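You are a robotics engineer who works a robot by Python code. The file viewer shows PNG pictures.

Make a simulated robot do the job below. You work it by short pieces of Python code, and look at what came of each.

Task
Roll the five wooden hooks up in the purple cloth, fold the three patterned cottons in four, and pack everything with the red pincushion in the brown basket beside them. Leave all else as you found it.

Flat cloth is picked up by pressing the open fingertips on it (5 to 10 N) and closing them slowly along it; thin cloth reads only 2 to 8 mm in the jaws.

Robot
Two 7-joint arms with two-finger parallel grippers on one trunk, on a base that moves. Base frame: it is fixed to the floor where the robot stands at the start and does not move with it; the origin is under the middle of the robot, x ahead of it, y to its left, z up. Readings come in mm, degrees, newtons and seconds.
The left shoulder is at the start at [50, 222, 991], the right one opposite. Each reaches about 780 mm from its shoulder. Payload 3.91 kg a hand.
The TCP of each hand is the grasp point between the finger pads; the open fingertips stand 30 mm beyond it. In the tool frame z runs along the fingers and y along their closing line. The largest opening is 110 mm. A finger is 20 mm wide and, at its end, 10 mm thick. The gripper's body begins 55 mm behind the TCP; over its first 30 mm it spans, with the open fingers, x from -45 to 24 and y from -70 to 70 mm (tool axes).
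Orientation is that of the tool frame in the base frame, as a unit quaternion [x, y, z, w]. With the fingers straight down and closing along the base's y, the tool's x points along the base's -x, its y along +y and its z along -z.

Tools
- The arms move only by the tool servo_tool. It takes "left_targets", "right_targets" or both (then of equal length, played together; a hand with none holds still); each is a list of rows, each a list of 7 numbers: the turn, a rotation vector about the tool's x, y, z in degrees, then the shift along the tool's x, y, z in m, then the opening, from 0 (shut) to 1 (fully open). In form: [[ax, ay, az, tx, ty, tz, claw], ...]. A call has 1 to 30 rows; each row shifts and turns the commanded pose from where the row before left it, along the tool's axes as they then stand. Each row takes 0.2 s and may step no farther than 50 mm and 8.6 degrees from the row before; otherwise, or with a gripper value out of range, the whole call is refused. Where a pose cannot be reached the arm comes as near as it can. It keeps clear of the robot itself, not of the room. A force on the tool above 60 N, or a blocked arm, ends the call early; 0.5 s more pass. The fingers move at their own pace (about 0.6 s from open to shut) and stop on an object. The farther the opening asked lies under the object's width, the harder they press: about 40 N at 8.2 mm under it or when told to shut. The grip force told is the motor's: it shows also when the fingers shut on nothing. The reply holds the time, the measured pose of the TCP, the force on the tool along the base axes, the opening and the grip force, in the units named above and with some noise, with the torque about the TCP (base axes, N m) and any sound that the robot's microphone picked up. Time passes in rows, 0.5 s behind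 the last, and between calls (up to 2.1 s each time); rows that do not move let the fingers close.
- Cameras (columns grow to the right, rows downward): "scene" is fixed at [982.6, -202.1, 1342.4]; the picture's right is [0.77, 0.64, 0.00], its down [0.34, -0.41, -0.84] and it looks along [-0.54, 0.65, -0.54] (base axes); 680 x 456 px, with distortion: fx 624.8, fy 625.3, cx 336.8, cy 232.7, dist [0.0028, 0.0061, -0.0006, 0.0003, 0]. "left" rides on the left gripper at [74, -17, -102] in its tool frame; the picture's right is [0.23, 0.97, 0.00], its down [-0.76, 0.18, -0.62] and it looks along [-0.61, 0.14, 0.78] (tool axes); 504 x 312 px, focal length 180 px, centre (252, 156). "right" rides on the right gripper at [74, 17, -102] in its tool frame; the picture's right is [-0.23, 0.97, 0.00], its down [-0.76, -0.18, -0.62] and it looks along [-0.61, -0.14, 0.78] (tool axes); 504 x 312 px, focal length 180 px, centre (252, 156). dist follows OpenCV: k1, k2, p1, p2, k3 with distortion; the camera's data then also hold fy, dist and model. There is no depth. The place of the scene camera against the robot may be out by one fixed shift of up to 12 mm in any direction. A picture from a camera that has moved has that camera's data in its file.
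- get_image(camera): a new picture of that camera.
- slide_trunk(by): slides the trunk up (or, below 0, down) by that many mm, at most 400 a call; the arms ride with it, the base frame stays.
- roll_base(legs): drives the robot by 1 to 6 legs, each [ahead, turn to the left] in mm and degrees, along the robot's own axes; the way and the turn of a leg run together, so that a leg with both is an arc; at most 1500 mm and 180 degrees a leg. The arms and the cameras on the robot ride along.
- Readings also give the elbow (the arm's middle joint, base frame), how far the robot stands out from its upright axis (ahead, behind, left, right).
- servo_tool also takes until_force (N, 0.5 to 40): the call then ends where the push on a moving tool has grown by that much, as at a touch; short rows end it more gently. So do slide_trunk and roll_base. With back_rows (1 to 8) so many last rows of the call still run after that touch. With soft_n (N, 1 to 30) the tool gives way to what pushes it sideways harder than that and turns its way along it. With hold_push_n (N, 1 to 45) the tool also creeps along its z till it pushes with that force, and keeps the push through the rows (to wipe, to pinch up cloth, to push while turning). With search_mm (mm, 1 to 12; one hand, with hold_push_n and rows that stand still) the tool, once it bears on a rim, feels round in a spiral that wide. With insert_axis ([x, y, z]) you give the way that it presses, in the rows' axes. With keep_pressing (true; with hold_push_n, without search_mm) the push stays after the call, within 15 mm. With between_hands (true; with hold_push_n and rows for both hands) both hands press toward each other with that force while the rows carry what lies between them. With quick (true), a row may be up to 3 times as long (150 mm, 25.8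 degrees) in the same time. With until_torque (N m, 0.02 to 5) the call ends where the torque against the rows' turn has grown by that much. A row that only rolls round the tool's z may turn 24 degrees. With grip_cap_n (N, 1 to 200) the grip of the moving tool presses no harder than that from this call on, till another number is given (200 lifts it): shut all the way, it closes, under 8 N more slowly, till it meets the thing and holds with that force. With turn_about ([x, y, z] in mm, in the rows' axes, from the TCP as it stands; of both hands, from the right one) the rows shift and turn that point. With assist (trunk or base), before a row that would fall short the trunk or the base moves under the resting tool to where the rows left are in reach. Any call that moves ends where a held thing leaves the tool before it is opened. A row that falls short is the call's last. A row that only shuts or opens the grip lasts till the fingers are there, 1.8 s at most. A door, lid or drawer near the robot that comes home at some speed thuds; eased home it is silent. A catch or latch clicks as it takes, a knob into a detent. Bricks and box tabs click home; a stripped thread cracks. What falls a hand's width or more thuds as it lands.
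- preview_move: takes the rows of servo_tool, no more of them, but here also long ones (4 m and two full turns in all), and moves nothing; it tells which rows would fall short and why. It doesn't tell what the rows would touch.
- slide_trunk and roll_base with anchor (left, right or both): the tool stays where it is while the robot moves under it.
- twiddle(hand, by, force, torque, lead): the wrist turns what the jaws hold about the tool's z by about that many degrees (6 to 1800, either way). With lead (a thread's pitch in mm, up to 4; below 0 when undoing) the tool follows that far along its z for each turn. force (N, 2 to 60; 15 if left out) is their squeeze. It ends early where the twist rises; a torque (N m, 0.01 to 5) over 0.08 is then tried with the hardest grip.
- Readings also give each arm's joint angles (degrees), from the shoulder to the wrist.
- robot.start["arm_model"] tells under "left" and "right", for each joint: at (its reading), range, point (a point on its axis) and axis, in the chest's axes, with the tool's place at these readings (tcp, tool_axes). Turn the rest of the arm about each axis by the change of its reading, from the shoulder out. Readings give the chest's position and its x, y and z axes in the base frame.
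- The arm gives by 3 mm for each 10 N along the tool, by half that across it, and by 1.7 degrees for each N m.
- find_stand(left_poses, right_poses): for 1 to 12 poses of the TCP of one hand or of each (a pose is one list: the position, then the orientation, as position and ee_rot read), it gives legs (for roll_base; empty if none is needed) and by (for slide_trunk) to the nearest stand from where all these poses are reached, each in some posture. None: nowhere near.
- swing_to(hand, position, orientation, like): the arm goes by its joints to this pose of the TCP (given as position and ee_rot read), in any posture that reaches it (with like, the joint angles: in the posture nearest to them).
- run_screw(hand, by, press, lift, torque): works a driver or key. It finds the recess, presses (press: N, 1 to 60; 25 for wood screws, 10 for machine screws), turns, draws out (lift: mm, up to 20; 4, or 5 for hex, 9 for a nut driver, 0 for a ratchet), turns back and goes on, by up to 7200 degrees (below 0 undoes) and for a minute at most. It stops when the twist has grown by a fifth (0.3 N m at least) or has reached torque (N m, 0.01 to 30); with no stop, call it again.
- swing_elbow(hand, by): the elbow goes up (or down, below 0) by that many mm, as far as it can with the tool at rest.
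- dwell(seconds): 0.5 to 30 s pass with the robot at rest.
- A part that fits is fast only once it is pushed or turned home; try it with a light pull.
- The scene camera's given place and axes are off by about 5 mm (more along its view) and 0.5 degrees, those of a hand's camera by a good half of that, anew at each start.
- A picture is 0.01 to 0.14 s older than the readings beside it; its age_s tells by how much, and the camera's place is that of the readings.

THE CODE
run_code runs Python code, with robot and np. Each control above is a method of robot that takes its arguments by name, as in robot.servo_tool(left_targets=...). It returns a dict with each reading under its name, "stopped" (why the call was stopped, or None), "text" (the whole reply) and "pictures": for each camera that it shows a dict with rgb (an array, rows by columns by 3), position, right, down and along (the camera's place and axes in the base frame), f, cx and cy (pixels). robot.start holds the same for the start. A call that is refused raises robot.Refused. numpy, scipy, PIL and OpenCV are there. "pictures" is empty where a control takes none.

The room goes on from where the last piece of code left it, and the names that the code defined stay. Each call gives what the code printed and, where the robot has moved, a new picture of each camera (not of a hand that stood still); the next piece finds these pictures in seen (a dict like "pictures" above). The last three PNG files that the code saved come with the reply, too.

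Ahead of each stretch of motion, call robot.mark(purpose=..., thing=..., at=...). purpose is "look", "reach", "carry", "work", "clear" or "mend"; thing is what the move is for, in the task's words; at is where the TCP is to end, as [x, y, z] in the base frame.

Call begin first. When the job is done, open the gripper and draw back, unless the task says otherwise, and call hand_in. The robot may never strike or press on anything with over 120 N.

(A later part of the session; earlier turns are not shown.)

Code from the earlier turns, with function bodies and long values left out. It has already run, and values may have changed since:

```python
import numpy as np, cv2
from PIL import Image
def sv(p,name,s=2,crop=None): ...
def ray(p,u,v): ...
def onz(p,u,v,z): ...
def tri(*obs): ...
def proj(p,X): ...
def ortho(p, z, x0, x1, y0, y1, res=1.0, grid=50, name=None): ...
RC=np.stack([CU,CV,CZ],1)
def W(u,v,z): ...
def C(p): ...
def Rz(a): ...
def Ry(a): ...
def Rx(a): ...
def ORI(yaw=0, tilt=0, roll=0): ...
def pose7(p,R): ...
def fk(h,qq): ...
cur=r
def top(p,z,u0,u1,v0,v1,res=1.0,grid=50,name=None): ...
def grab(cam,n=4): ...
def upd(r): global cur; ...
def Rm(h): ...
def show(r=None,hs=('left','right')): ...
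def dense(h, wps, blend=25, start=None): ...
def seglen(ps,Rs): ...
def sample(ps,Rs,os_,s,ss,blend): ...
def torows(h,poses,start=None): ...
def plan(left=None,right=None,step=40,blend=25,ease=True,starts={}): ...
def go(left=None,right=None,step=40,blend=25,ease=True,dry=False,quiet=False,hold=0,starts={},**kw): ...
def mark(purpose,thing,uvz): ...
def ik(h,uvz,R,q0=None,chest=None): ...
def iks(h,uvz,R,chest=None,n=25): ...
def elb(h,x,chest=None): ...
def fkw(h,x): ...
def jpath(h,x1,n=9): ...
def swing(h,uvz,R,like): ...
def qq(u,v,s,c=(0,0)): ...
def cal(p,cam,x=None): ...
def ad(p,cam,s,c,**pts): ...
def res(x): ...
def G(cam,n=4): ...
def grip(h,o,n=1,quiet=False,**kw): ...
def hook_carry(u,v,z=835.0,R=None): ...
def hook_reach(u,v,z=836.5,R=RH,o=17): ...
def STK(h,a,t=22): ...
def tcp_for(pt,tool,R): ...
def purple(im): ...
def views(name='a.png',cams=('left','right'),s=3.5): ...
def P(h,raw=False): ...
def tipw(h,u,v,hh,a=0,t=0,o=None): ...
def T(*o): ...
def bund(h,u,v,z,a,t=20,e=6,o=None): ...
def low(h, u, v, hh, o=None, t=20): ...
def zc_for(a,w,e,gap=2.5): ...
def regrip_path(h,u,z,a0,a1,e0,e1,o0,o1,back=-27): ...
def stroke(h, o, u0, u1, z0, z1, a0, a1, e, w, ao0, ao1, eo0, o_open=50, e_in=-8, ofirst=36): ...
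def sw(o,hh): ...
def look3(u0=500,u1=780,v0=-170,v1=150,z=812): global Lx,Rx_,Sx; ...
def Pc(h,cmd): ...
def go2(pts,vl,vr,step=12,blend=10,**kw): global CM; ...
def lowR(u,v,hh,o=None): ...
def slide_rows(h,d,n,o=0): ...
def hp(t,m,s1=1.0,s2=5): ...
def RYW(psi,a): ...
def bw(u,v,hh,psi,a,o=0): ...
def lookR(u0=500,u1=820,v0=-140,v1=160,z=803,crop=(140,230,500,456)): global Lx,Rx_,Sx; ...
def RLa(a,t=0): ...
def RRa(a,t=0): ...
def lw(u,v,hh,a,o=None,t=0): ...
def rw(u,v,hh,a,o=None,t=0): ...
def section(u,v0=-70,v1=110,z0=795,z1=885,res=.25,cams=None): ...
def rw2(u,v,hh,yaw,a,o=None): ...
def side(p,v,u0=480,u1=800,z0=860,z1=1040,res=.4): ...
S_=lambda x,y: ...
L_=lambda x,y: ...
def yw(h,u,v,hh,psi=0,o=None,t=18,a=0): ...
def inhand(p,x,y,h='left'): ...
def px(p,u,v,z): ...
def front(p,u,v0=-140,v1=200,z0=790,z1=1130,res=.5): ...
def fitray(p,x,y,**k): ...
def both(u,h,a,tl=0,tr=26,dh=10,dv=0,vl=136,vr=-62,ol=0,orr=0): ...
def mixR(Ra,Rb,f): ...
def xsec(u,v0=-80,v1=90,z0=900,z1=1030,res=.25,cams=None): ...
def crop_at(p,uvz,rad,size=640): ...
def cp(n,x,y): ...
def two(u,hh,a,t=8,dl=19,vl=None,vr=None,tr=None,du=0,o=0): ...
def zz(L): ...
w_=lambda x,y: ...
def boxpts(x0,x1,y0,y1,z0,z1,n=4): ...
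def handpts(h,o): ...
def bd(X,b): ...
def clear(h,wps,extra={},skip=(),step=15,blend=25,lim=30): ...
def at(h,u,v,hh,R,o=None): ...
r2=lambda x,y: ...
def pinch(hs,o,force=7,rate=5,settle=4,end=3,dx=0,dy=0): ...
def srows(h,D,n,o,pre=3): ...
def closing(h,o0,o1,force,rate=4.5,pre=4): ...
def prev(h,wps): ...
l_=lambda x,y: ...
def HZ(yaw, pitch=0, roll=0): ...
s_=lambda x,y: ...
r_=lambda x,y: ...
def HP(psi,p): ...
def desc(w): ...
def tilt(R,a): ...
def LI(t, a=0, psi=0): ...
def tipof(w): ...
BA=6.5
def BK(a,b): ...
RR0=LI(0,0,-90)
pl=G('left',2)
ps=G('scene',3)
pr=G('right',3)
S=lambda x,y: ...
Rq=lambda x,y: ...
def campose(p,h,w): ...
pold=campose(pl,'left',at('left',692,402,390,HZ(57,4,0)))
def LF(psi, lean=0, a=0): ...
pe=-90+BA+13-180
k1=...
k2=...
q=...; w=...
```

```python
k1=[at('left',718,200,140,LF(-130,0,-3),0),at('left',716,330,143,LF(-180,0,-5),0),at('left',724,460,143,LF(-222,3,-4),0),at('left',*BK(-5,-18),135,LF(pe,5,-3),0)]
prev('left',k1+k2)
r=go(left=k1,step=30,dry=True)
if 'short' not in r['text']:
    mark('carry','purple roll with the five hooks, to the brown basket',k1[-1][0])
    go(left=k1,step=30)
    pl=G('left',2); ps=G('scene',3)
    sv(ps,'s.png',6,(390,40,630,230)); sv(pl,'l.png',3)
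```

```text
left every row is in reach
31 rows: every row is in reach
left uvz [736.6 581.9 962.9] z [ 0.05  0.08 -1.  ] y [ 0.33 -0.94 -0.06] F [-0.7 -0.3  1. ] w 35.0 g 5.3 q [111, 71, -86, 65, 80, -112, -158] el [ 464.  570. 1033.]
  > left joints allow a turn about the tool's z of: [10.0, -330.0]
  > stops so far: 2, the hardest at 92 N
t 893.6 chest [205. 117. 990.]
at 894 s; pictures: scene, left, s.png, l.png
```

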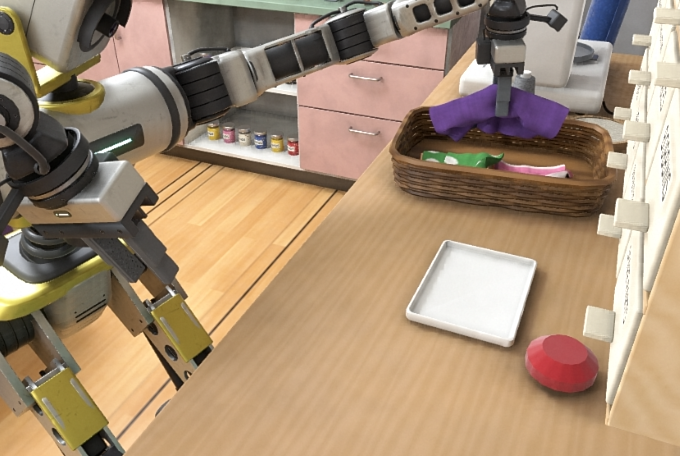

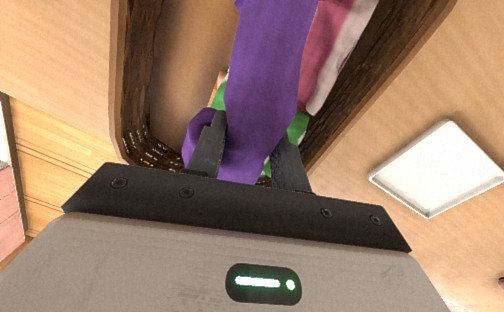

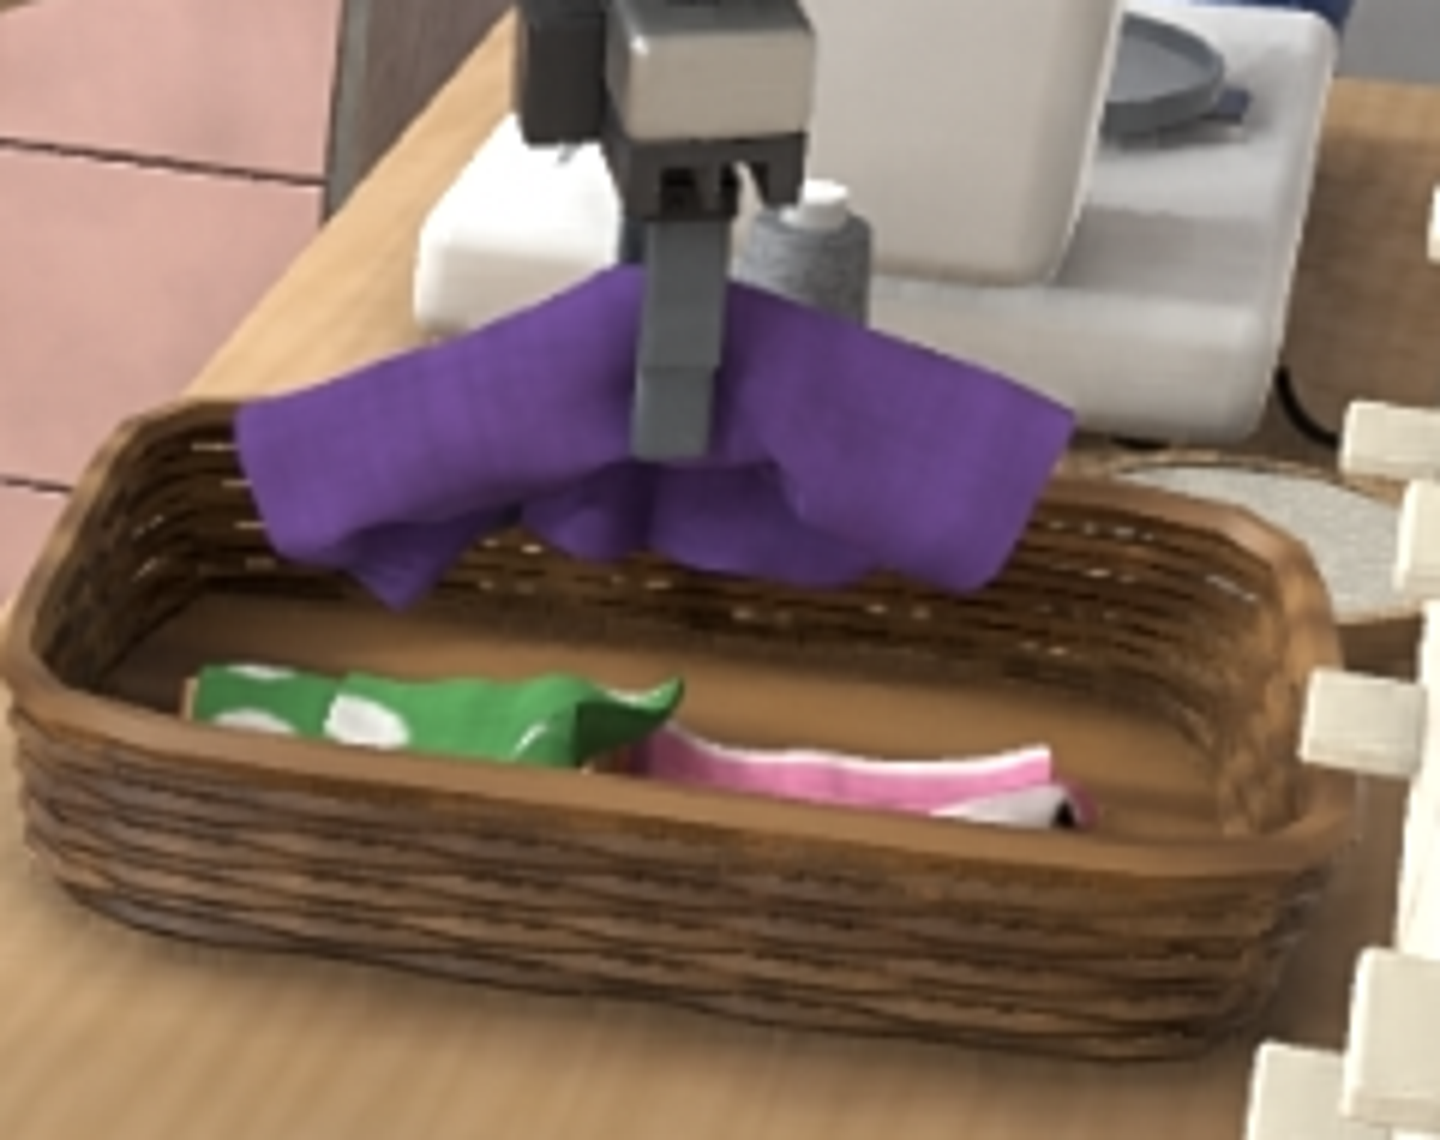

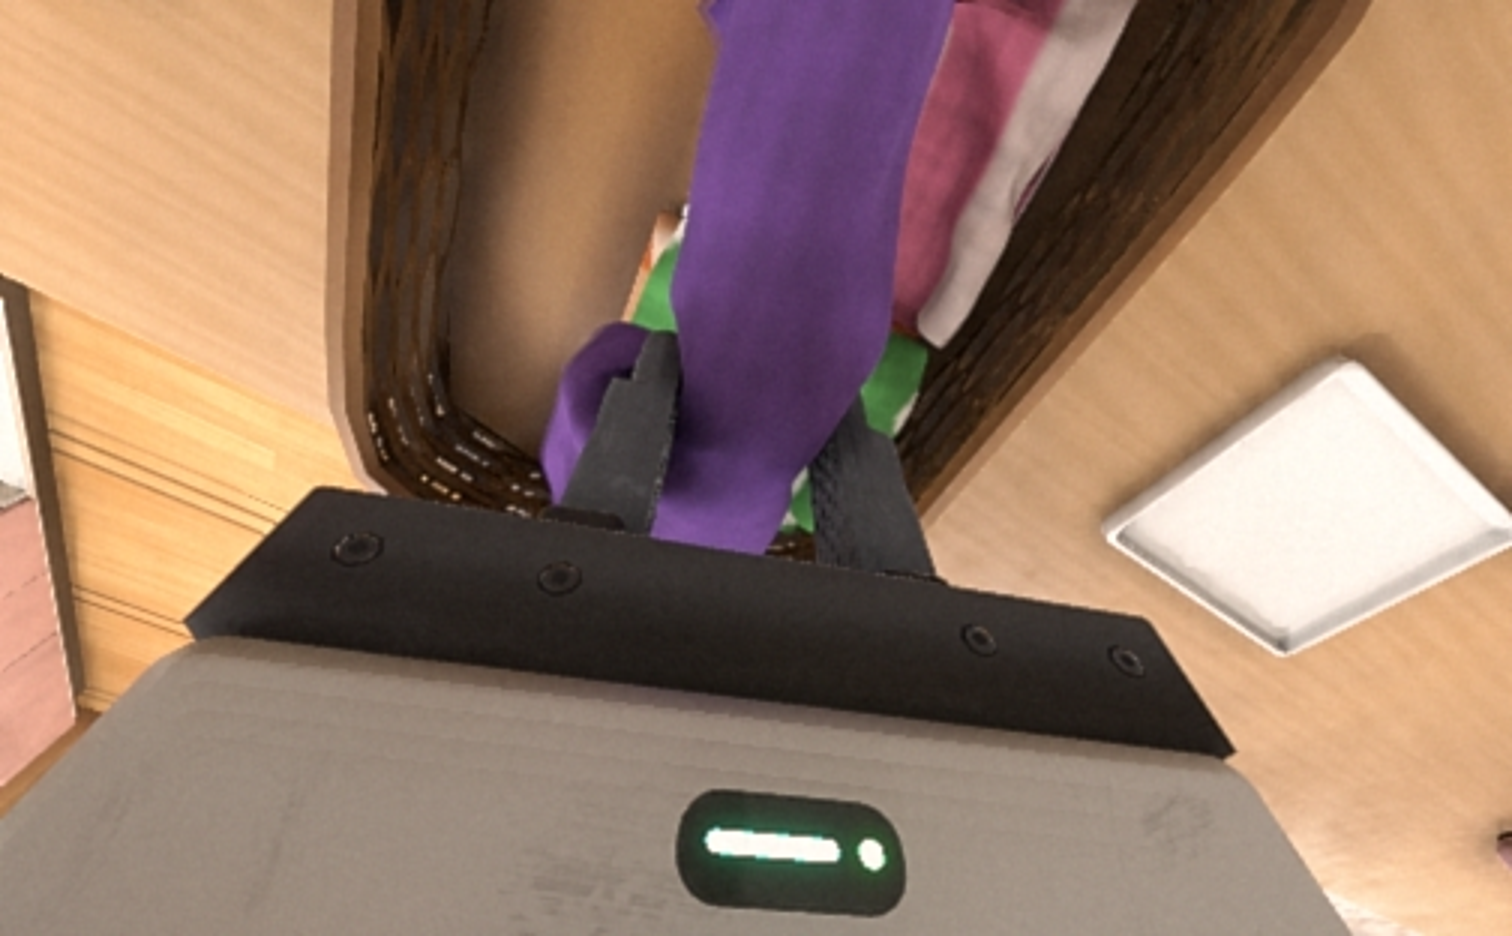

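```python
k2=[at('left',*BK(-3,-16),82,LF(pe,5,-2),0),at('left',*BK(-3,18),64,LF(pe,5,-1),0),at('left',*BK(-3,52),46,LF(pe,5,0),0),at('left',*BK(-3,68),15,LF(pe,5,0),0)]
r=go(left=k2,step=10,blend=12,dry=True)
if 'short' not in r['text']:
    mark('carry','purple roll with the five hooks, into the brown basket',k2[-1][0])
    go(left=k2[:3],step=10,blend=12)
    pl=G('left',2); ps=G('scene',3)
    sv(ps,'s.png',6,(390,40,630,230)); sv(pl,'l.png',3)
```

```text
18 rows: every row is in reach
left uvz [733.2 652.1 876.7] z [-0.    0.09 -1.  ] y [ 0.34 -0.94 -0.08] F [-0.6 -1.6  0.9] w 35.0 g 4.9 q [100, 74, -87, 54, 80, -101, -169] el [ 456.  577. 1009.]
  > left joints allow a turn about the tool's z of: [0.0, -340.0]
  > stops so far: 2, the hardest at 92 N
t 897.5 chest [205. 117. 990.]
at 897 s; pictures: scene, left, s.png, l.png
```

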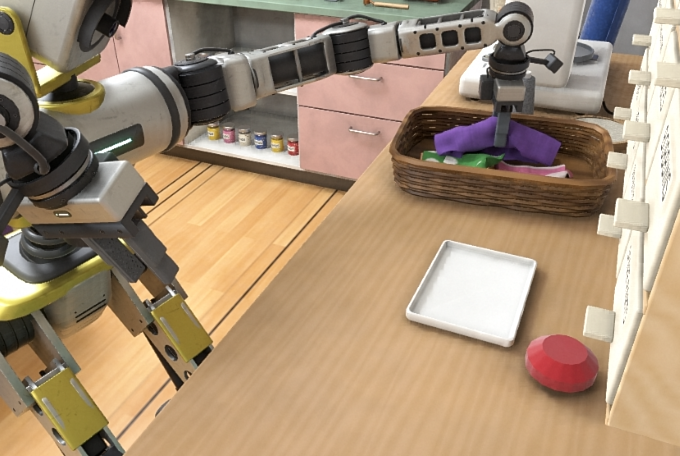

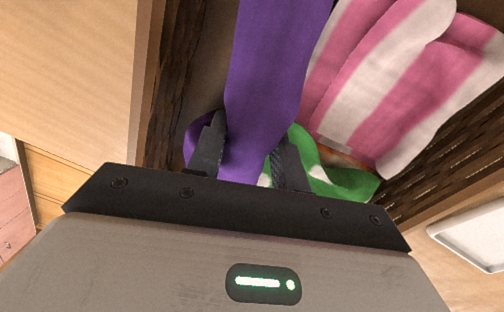

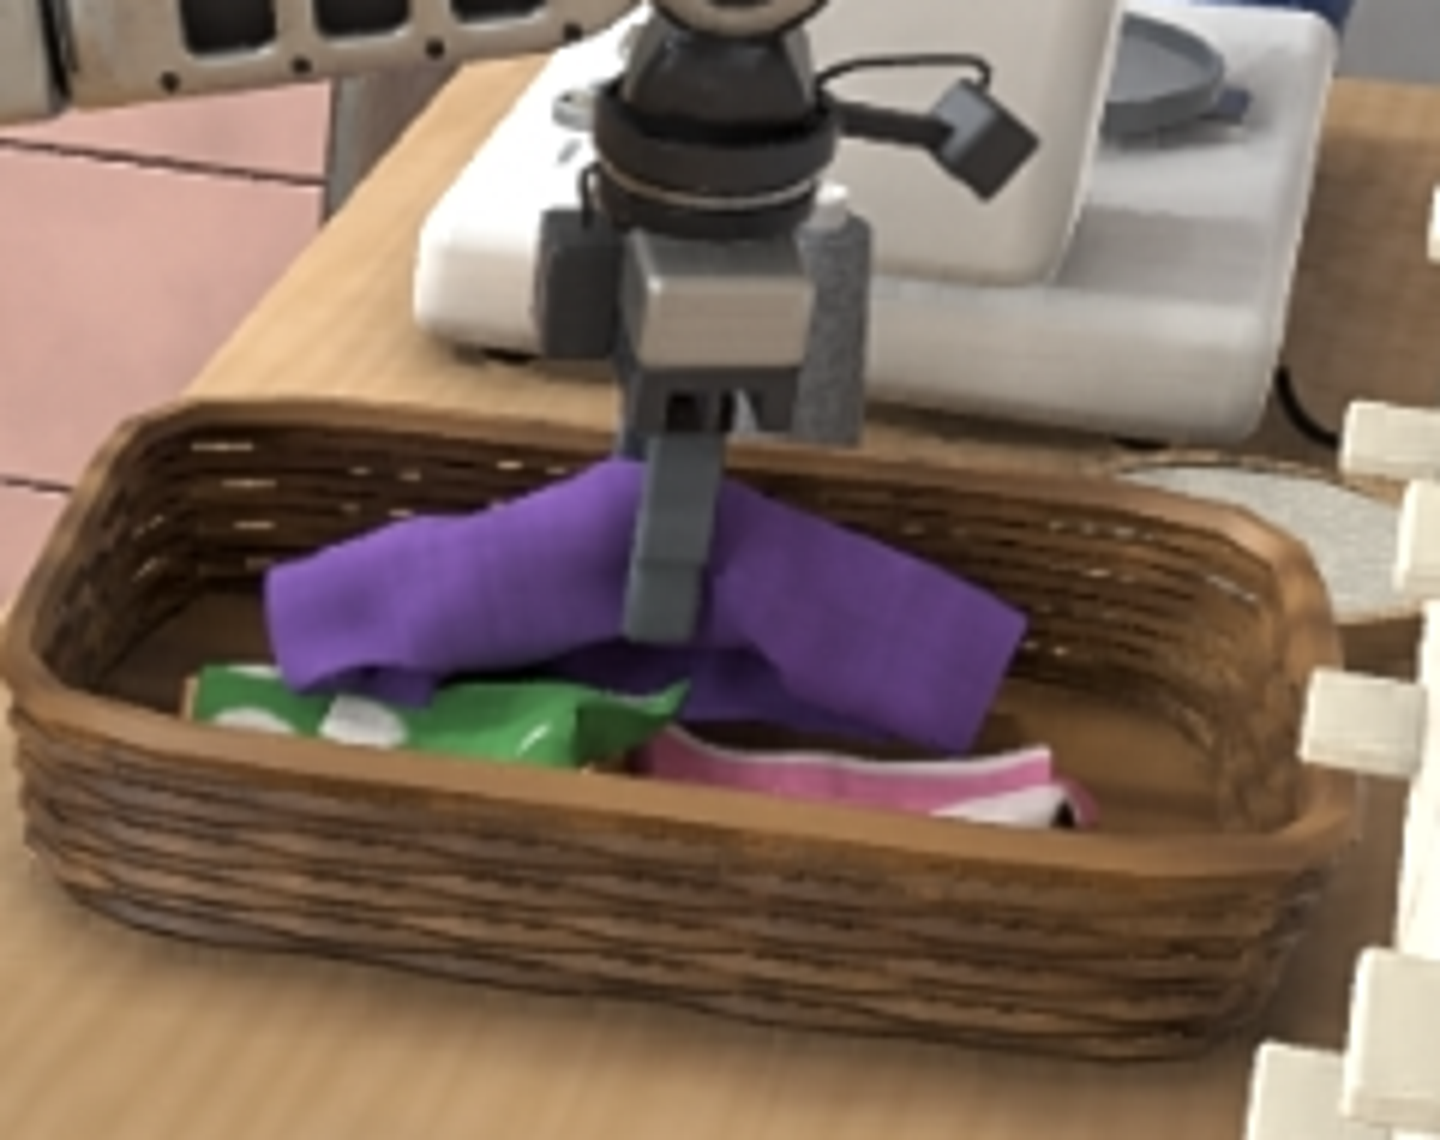

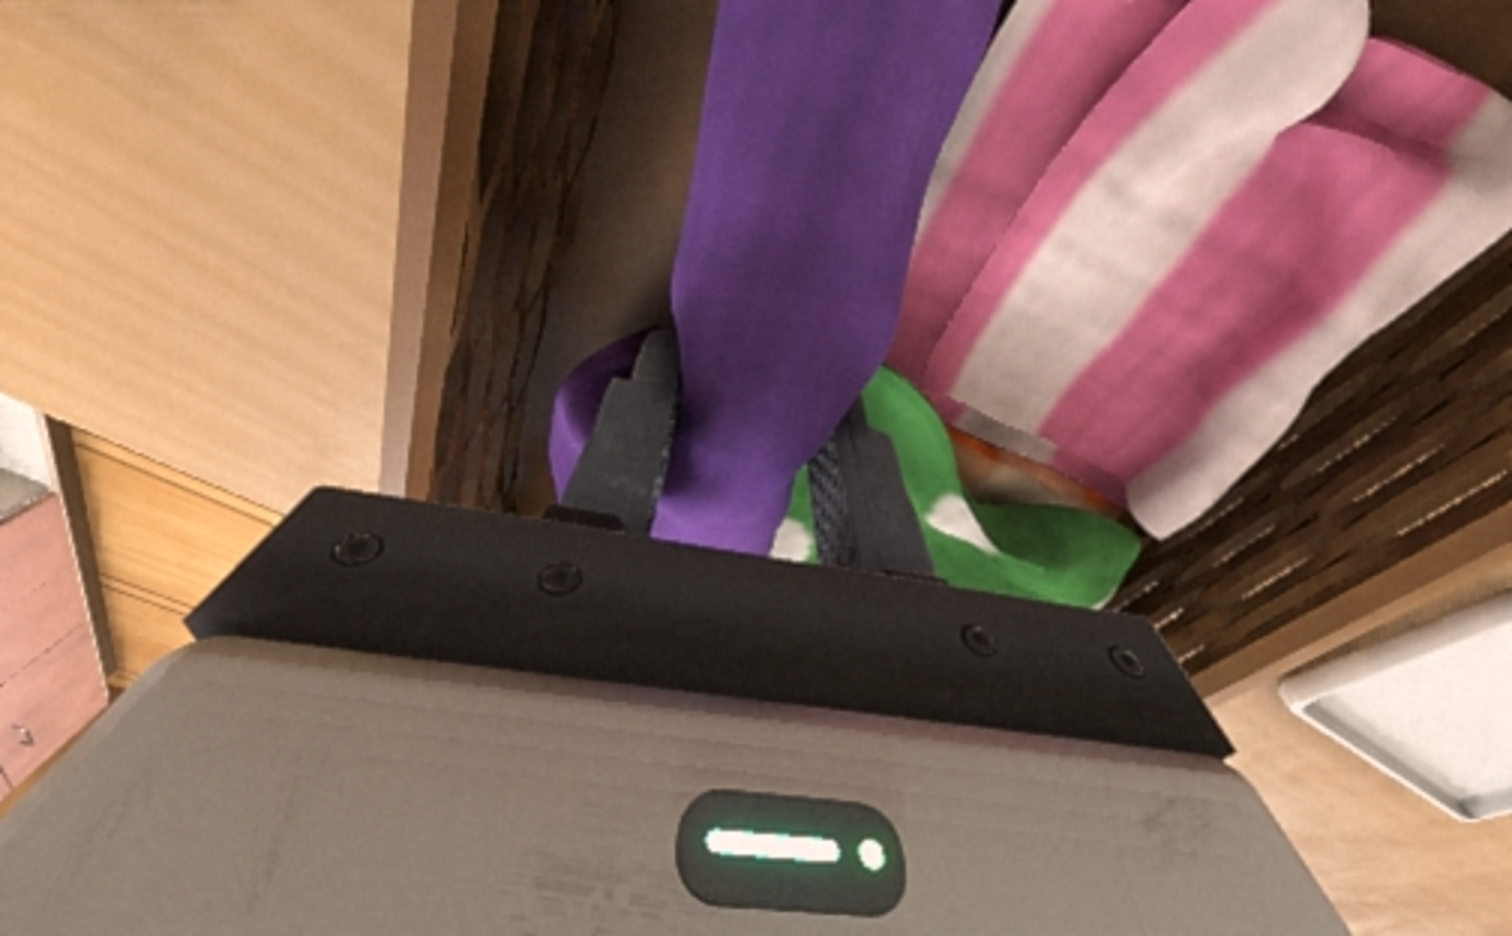

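```python
k3=[at('left',*BK(-3,66),32,LF(pe,5,0),0),at('left',*BK(-3,71),15,LF(pe,5,0),0)]
go(left=k3,step=8,blend=8)
pl=G('left',2); ps=G('scene',3)
sv(ps,'s.png',6,(390,60,630,230)); sv(pl,'l.png',3)
```

```text
left uvz [730.8 670.5 846.5] z [-0.    0.09 -1.  ] y [ 0.33 -0.94 -0.08] F [-1.4 -1.2  1.9] w 35.0 g 5.1 q [97, 75, -90, 52, 82, -96, -172] el [ 454.  579. 1004.]
  > left joints allow a turn about the tool's z of: [0.0, -340.0]
  > stops so far: 2, the hardest at 92 N
t 899.1 chest [205. 117. 992.]
at 899 s; pictures: scene, left, s.png, l.png
```

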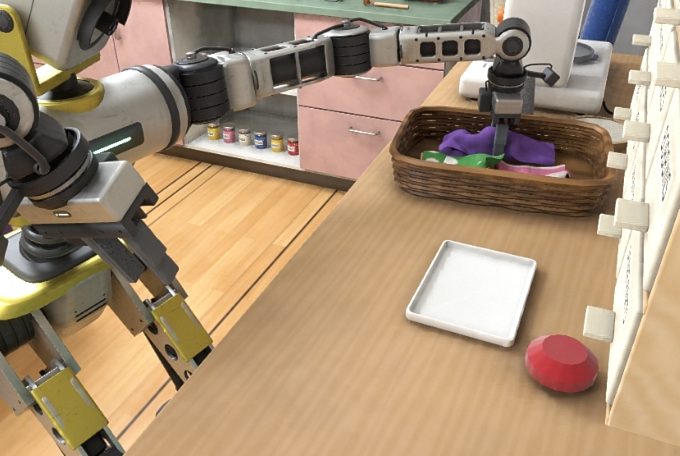

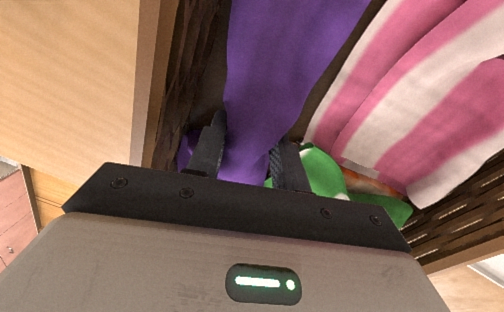

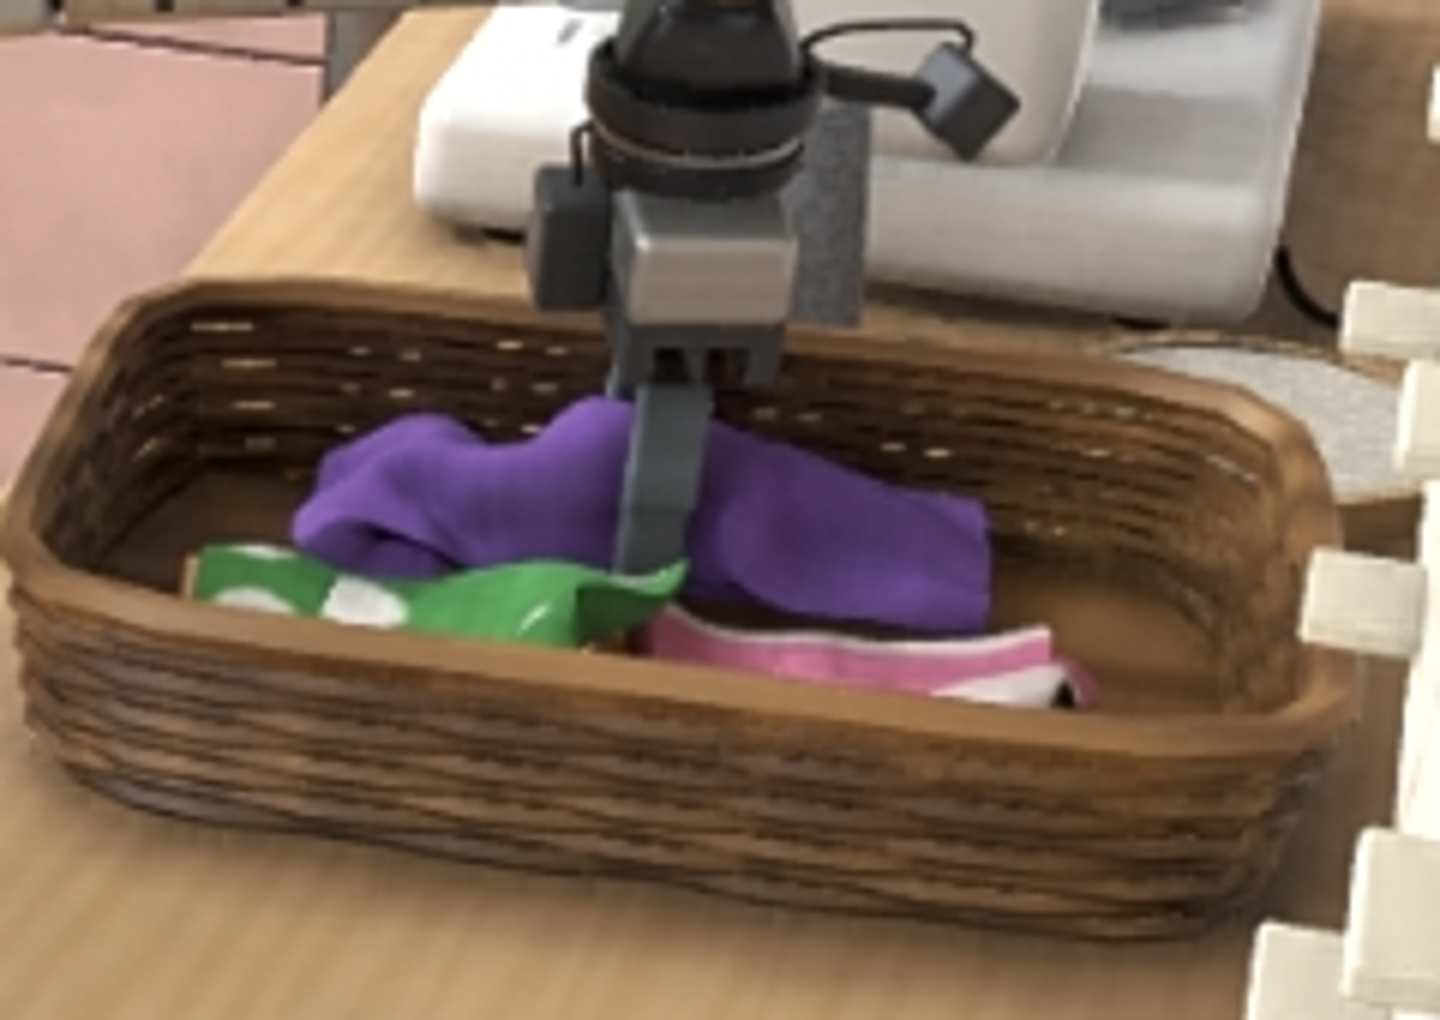

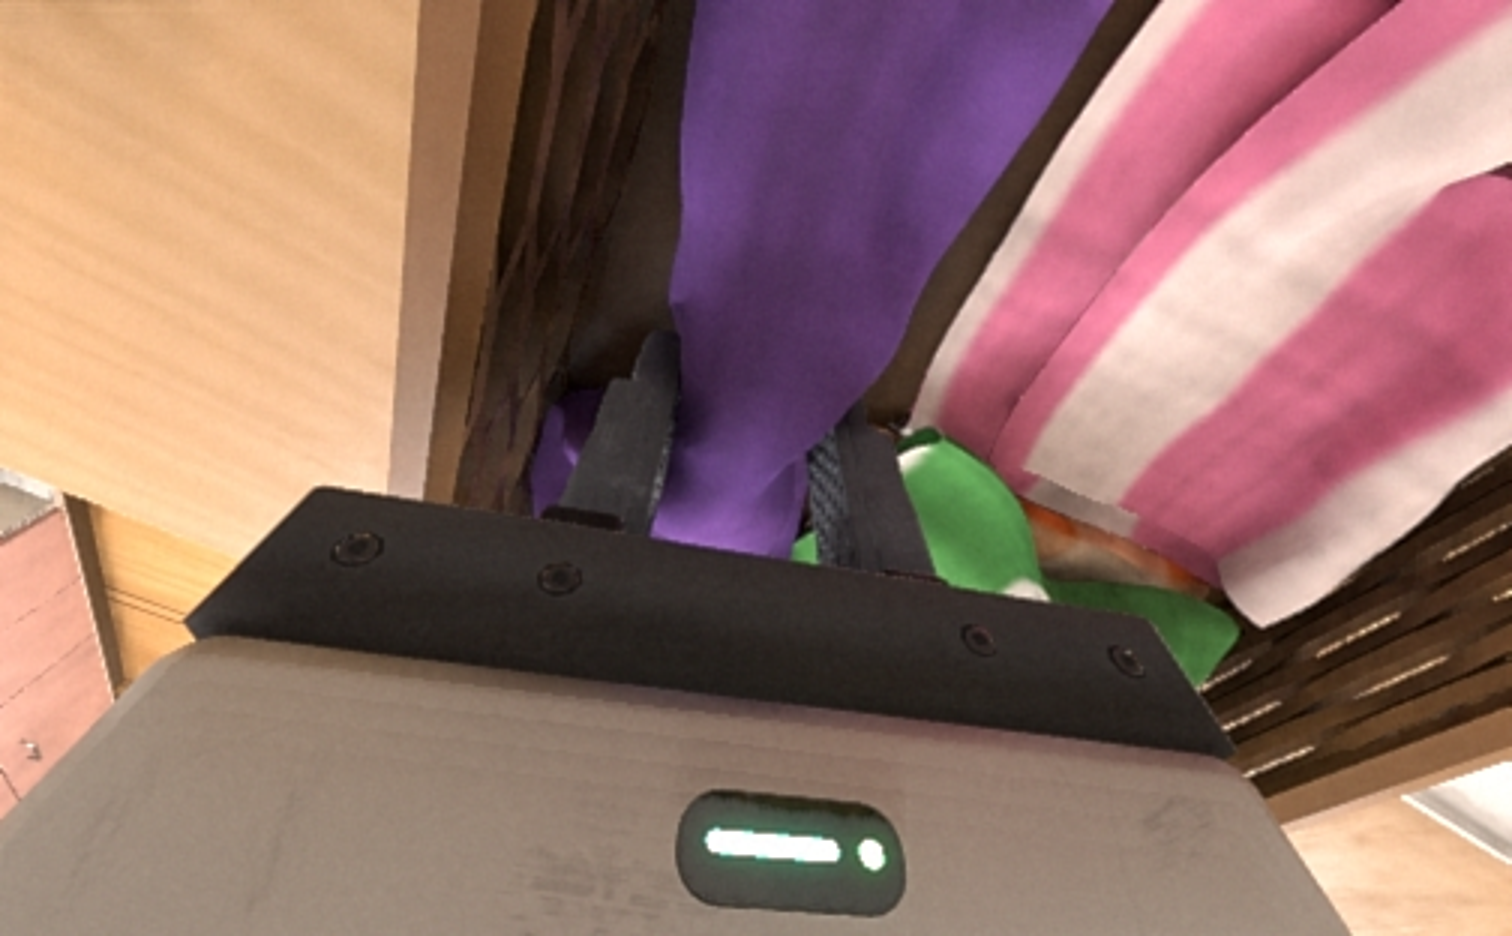

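```python
rl=[at('left',*BK(-3,70),14,LF(pe,5,0),44),at('left',*BK(-3,68),15,LF(pe,5,0),56)]
mark('clear','purple roll in the basket',at('left',*BK(-3,60),110,LF(pe,5,0))[0])
go(left=rl,step=1.5,blend=0,ease=False,hold=1,grip_cap_n=200)
rl=[at('left',*BK(-3,66),50,LF(pe,5,0),57),at('left',*BK(-3,63),85,LF(pe,5,-1),60),at('left',*BK(-25,30),135,LF(pe+55,5,-6),80)]
go(left=rl,step=20,blend=12)
pl=G('left',3); ps=G('scene',3)
sv(ps,'s.png',6,(390,60,630,230)); sv(pl,'l.png',3); top(pl,820,570,920,540,760,.3,20,'t.png')
```

```text
left uvz [731.3 668.  845. ] z [ 0.01  0.09 -1.  ] y [ 0.33 -0.94 -0.08] F [-2.3 -0.3  1.6] w 56.3 g 0.1 q [97, 75, -90, 53, 82, -95, -171] el [ 452.  581. 1004.]
  > left joints allow a turn about the tool's z of: [0.0, -340.0]
  > stops so far: 2, the hardest at 92 N
t 900.1 chest [205. 117. 992.]
left uvz [711.2 626.1 966.6] z [ 0.1   0.09 -0.99] y [ 0.96 -0.26  0.07] F [-0.3 -1.4 -0.8] w 79.2 g 0.1 q [112, 78, -84, 66, 77, -112, -108] el [ 436.  587. 1024.]
  > left joints allow a turn about the tool's z of: [60.0, -280.0]
  > stops so far: 2, the hardest at 92 N
t 904.4 chest [205. 117. 991.]
at 904 s; pictures: scene, left, s.png, l.png, t.png
```

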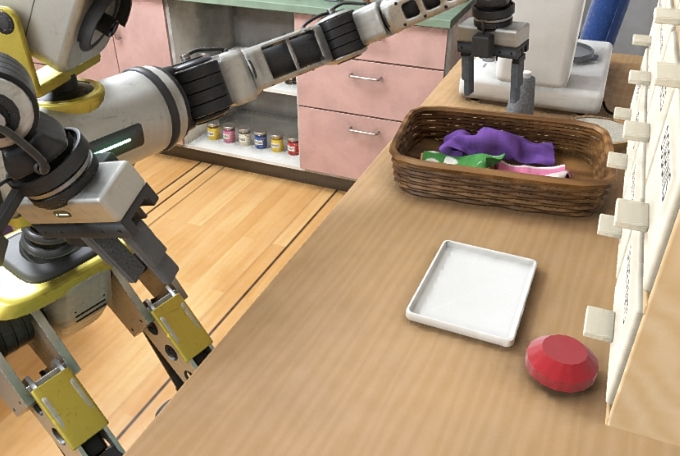

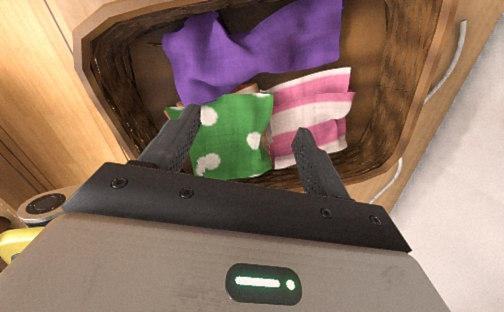

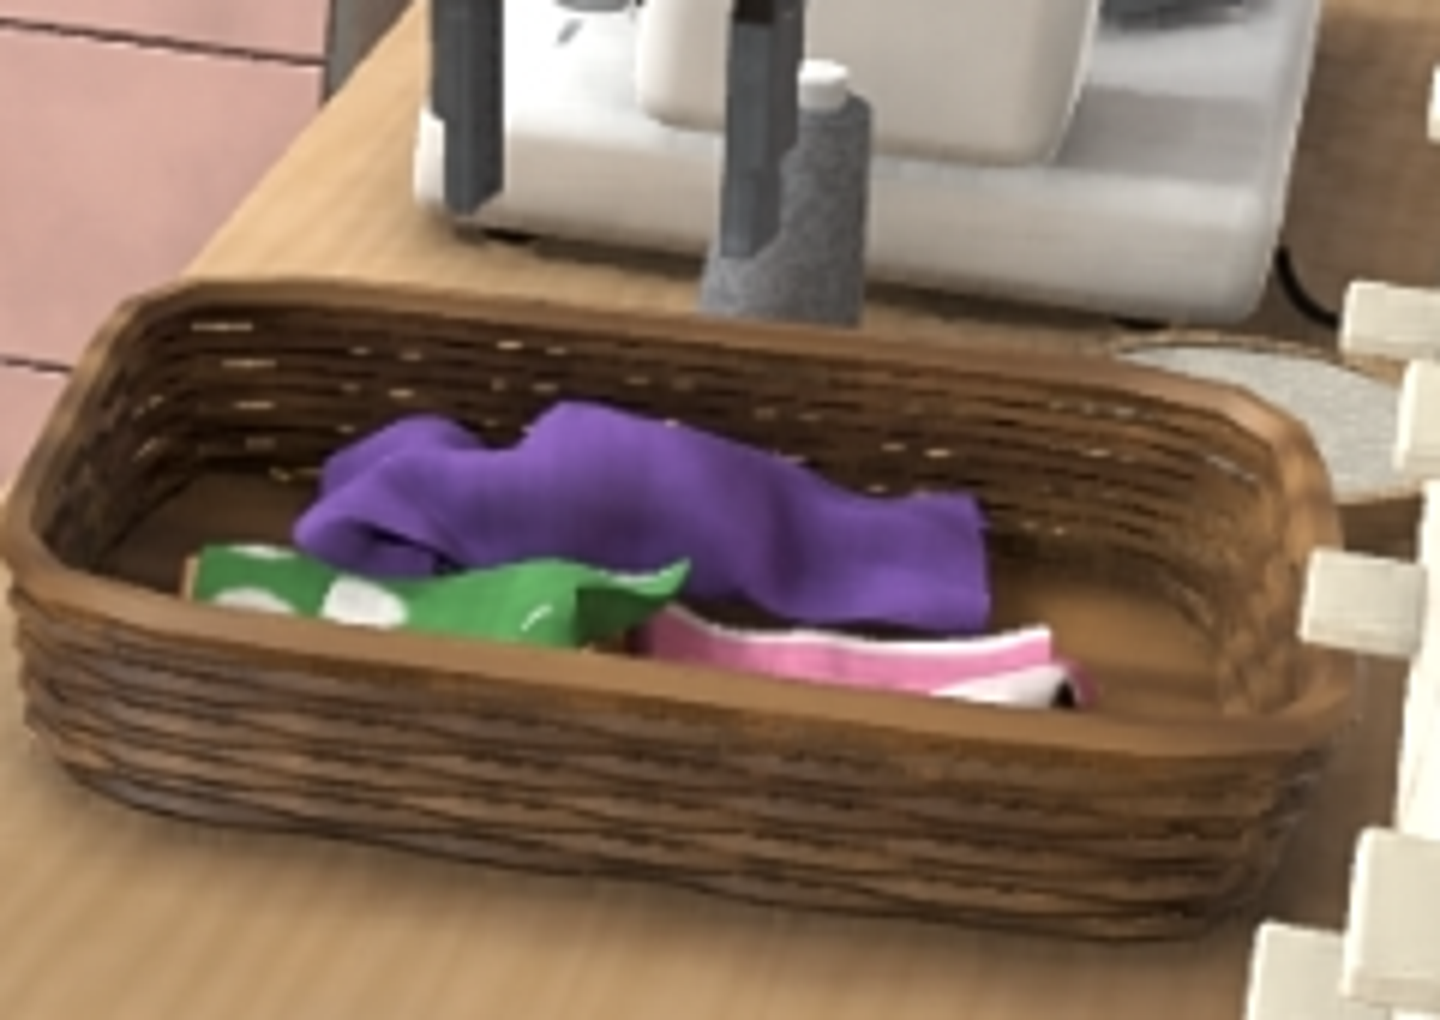

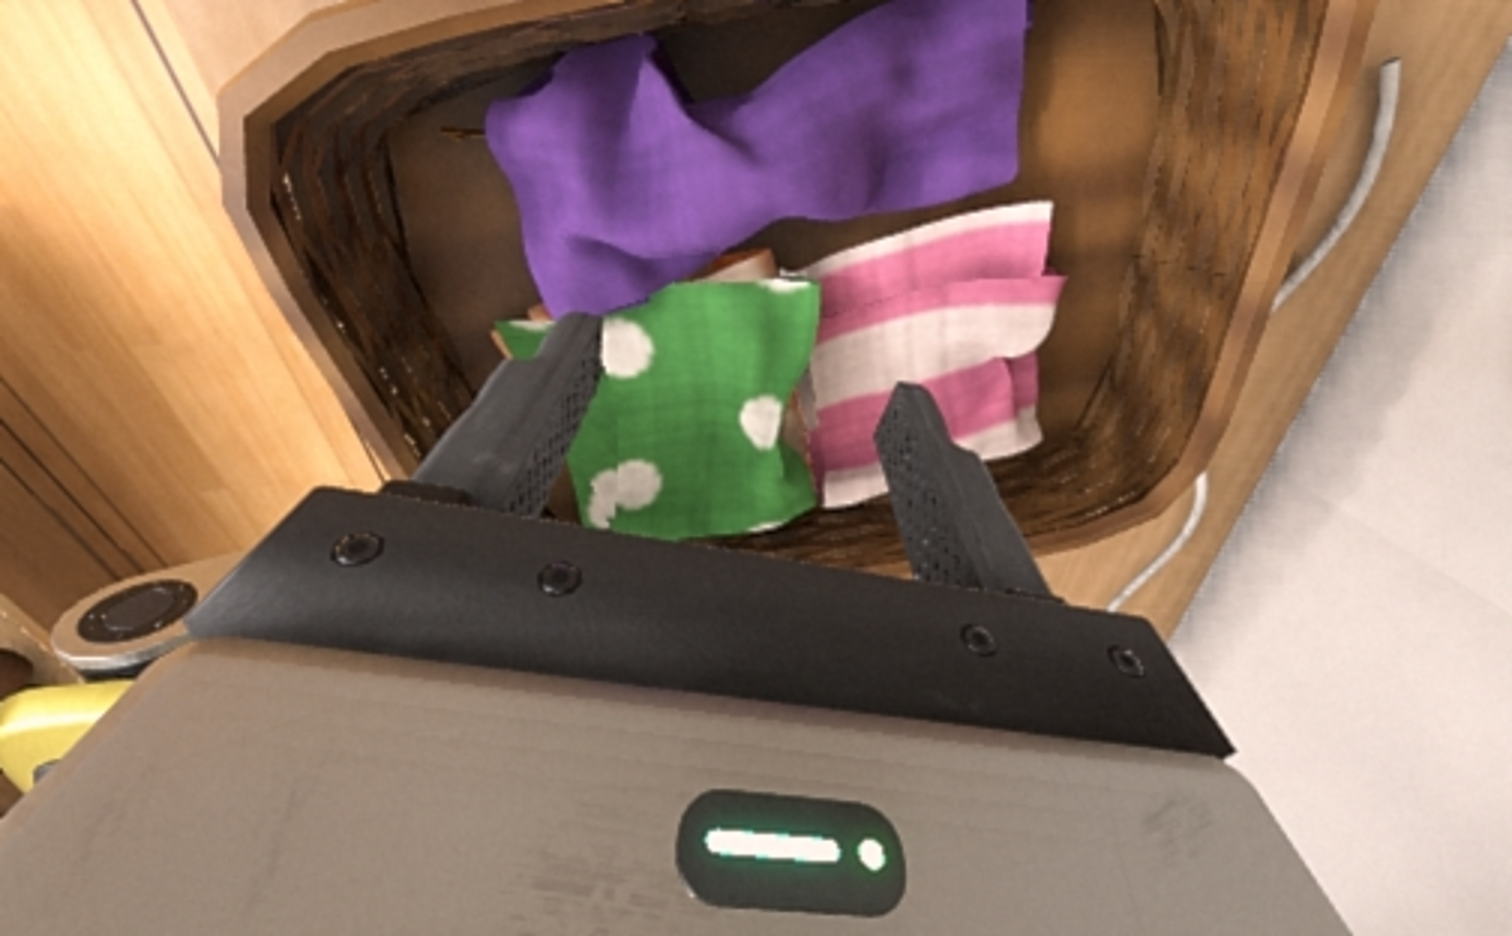

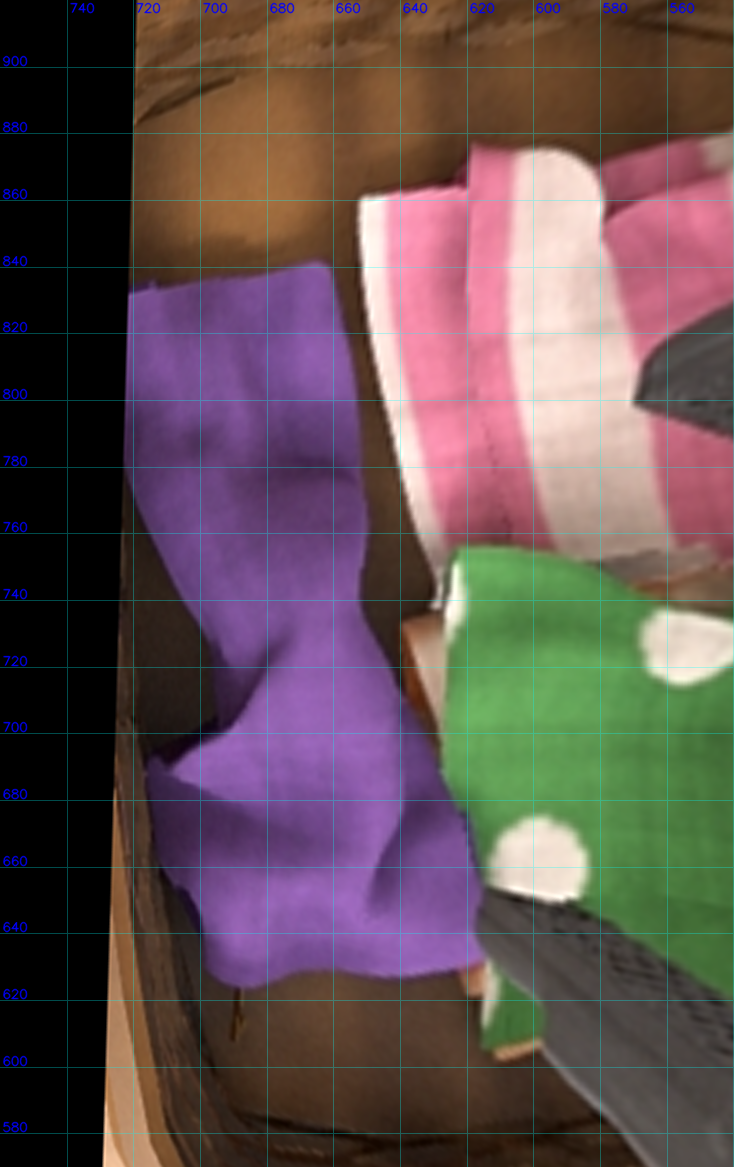

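```python
pl=G('left',6); ps=G('scene',8)
def br(p,g=0.6): return (255*(np.asarray(p['rgb'],float)/255)**g).clip(0,255)
sv(br(pl),'l.png',10,(125,0,245,110)); sv(br(ps),'s.png',16,(415,115,485,165))
print(T((ps,*qq(274,472,6,(390,60))),(pl,*qq(443,130,3))))
for z in (808,815,825,835): print(z,fitray(pl,*qq(443,130,3),z=z),px(ps,*fitray(pl,*qq(443,130,3),z=z)))
```

```text
(array([604.8, 689.9, 813.1]), [1.1, 1.1])
808 [604. 690. 808.] [435.15301169 140.7215138 ]
815 [606.7 690.  815. ] [436.730243   137.76195326]
825 [610.5 690.  825. ] [438.97621164 133.49167084]
835 [614.4 690.  835. ] [441.2942441  129.18400753]
at 904 s; pictures: l.png, s.png
```

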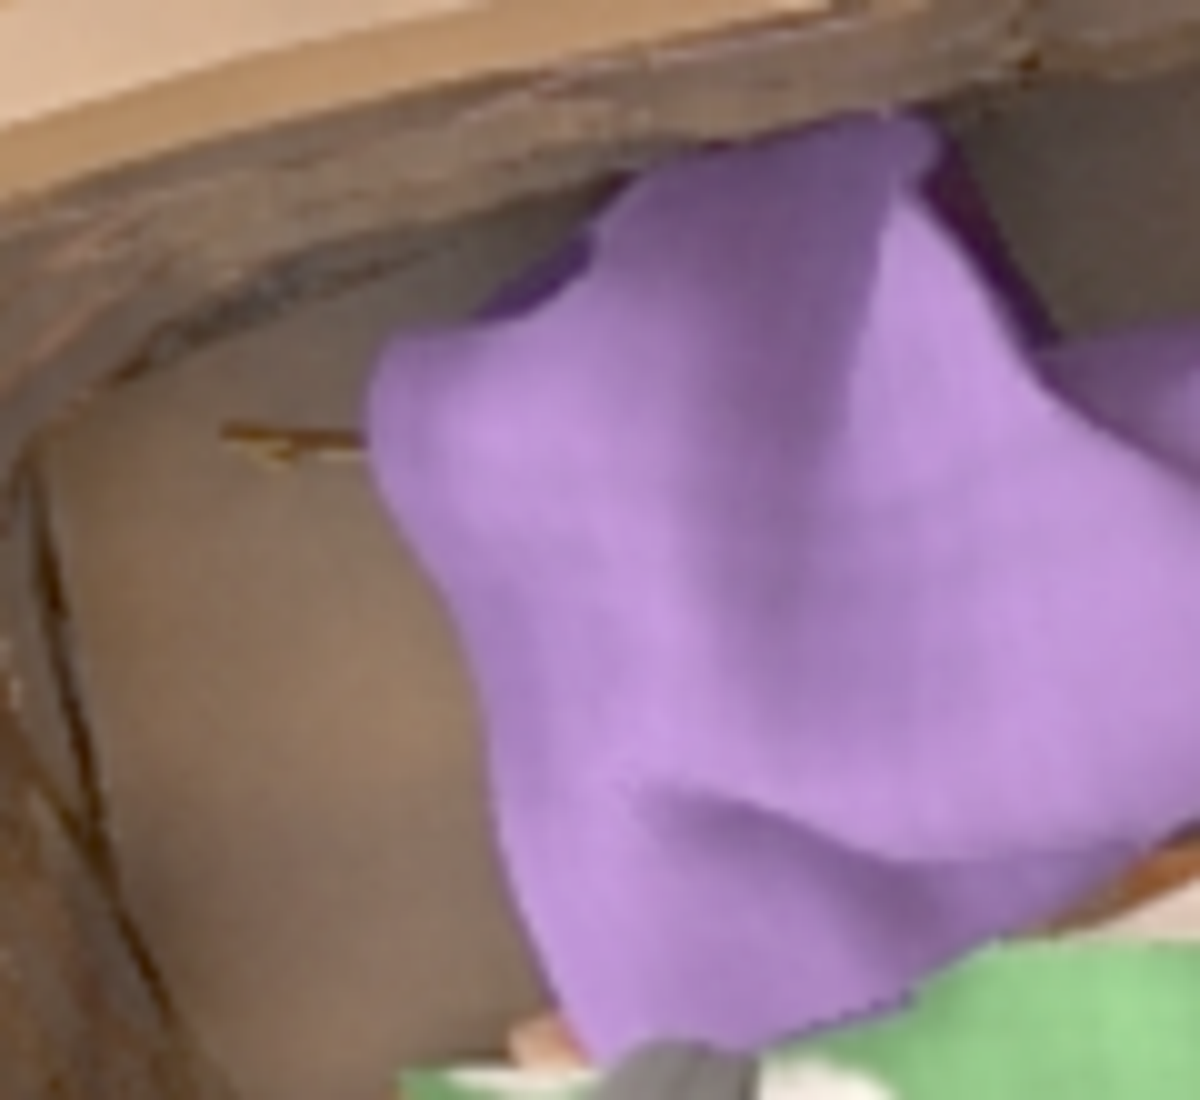

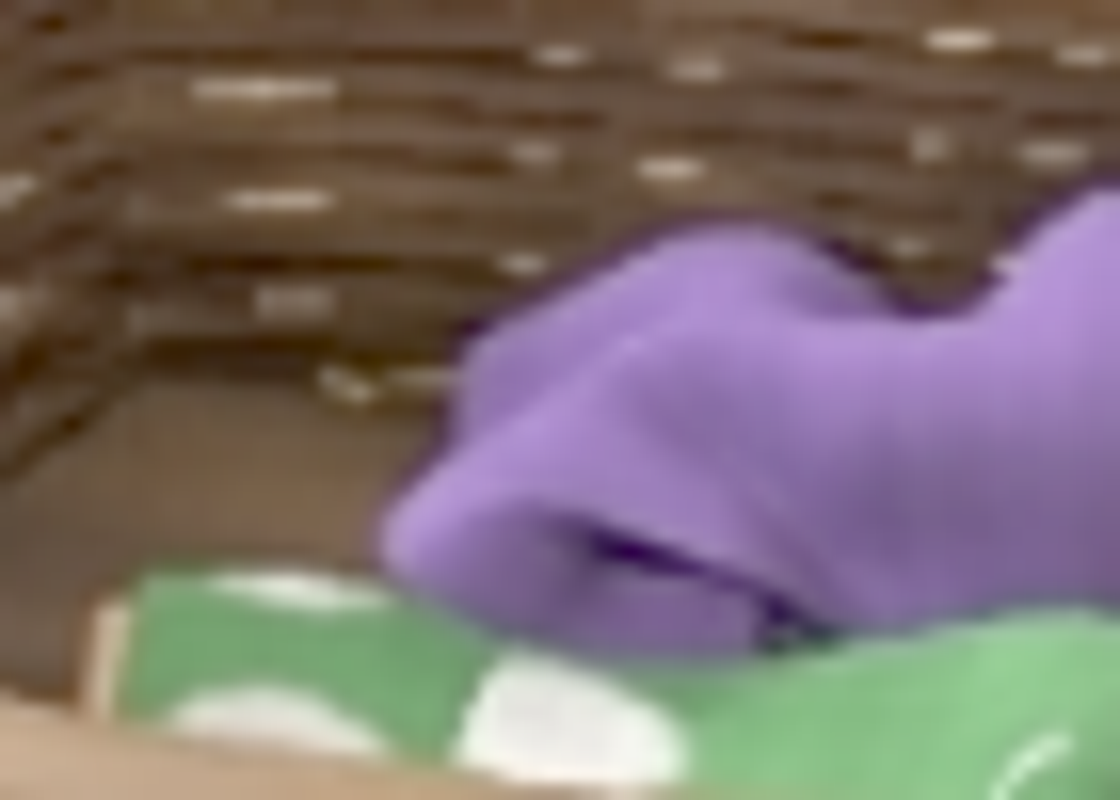

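```python
Rp=LF(-180,0,0)
print((RC.T@Rp).round(2))
p1=[at('left',600,670,120,LF(-185,2,-6),96),at('left',543,686,92,LF(-180,0,-3),96),at('left',541,686,45,Rp,96)]
r=go(left=p1,step=30,blend=15,dry=True)
if 'short' not in r['text']:
    mark('mend','hook tip sticking out of the purple roll',p1[-1][0])
    go(left=p1,step=30,blend=15)
    pl=G('left',4); ps=G('scene',4)
    sv(br(pl,.75),'l.png',3); sv(br(ps,.75),'s.png',8,(350,60,520,190))
    im=top(pl,811,550,680,640,730,.15,10); Image.fromarray((255*(im/255.)**.6).astype(np.uint8)).save('t.png')
```

```text
[[-0.  1.  0.]
 [ 1.  0.  0.]
 [ 0. -0. -1.]]
9 rows: every row is in reach
left uvz [541.  686.4 875. ] z [ 0.01  0.   -1.  ] y [1.   0.   0.01] F [-0.2 -0.   2. ] w 96.3 g 0.0 q [84, 113, -73, 91, 92, -101, -100] el [ 265.  619. 1007.]
  > left joints allow a turn about the tool's z of: [70.0, -270.0]
  > stops so far: 2, the hardest at 92 N
t 906.7 chest [205. 117. 991.]
at 907 s; pictures: scene, left, l.png, s.png, t.png
```

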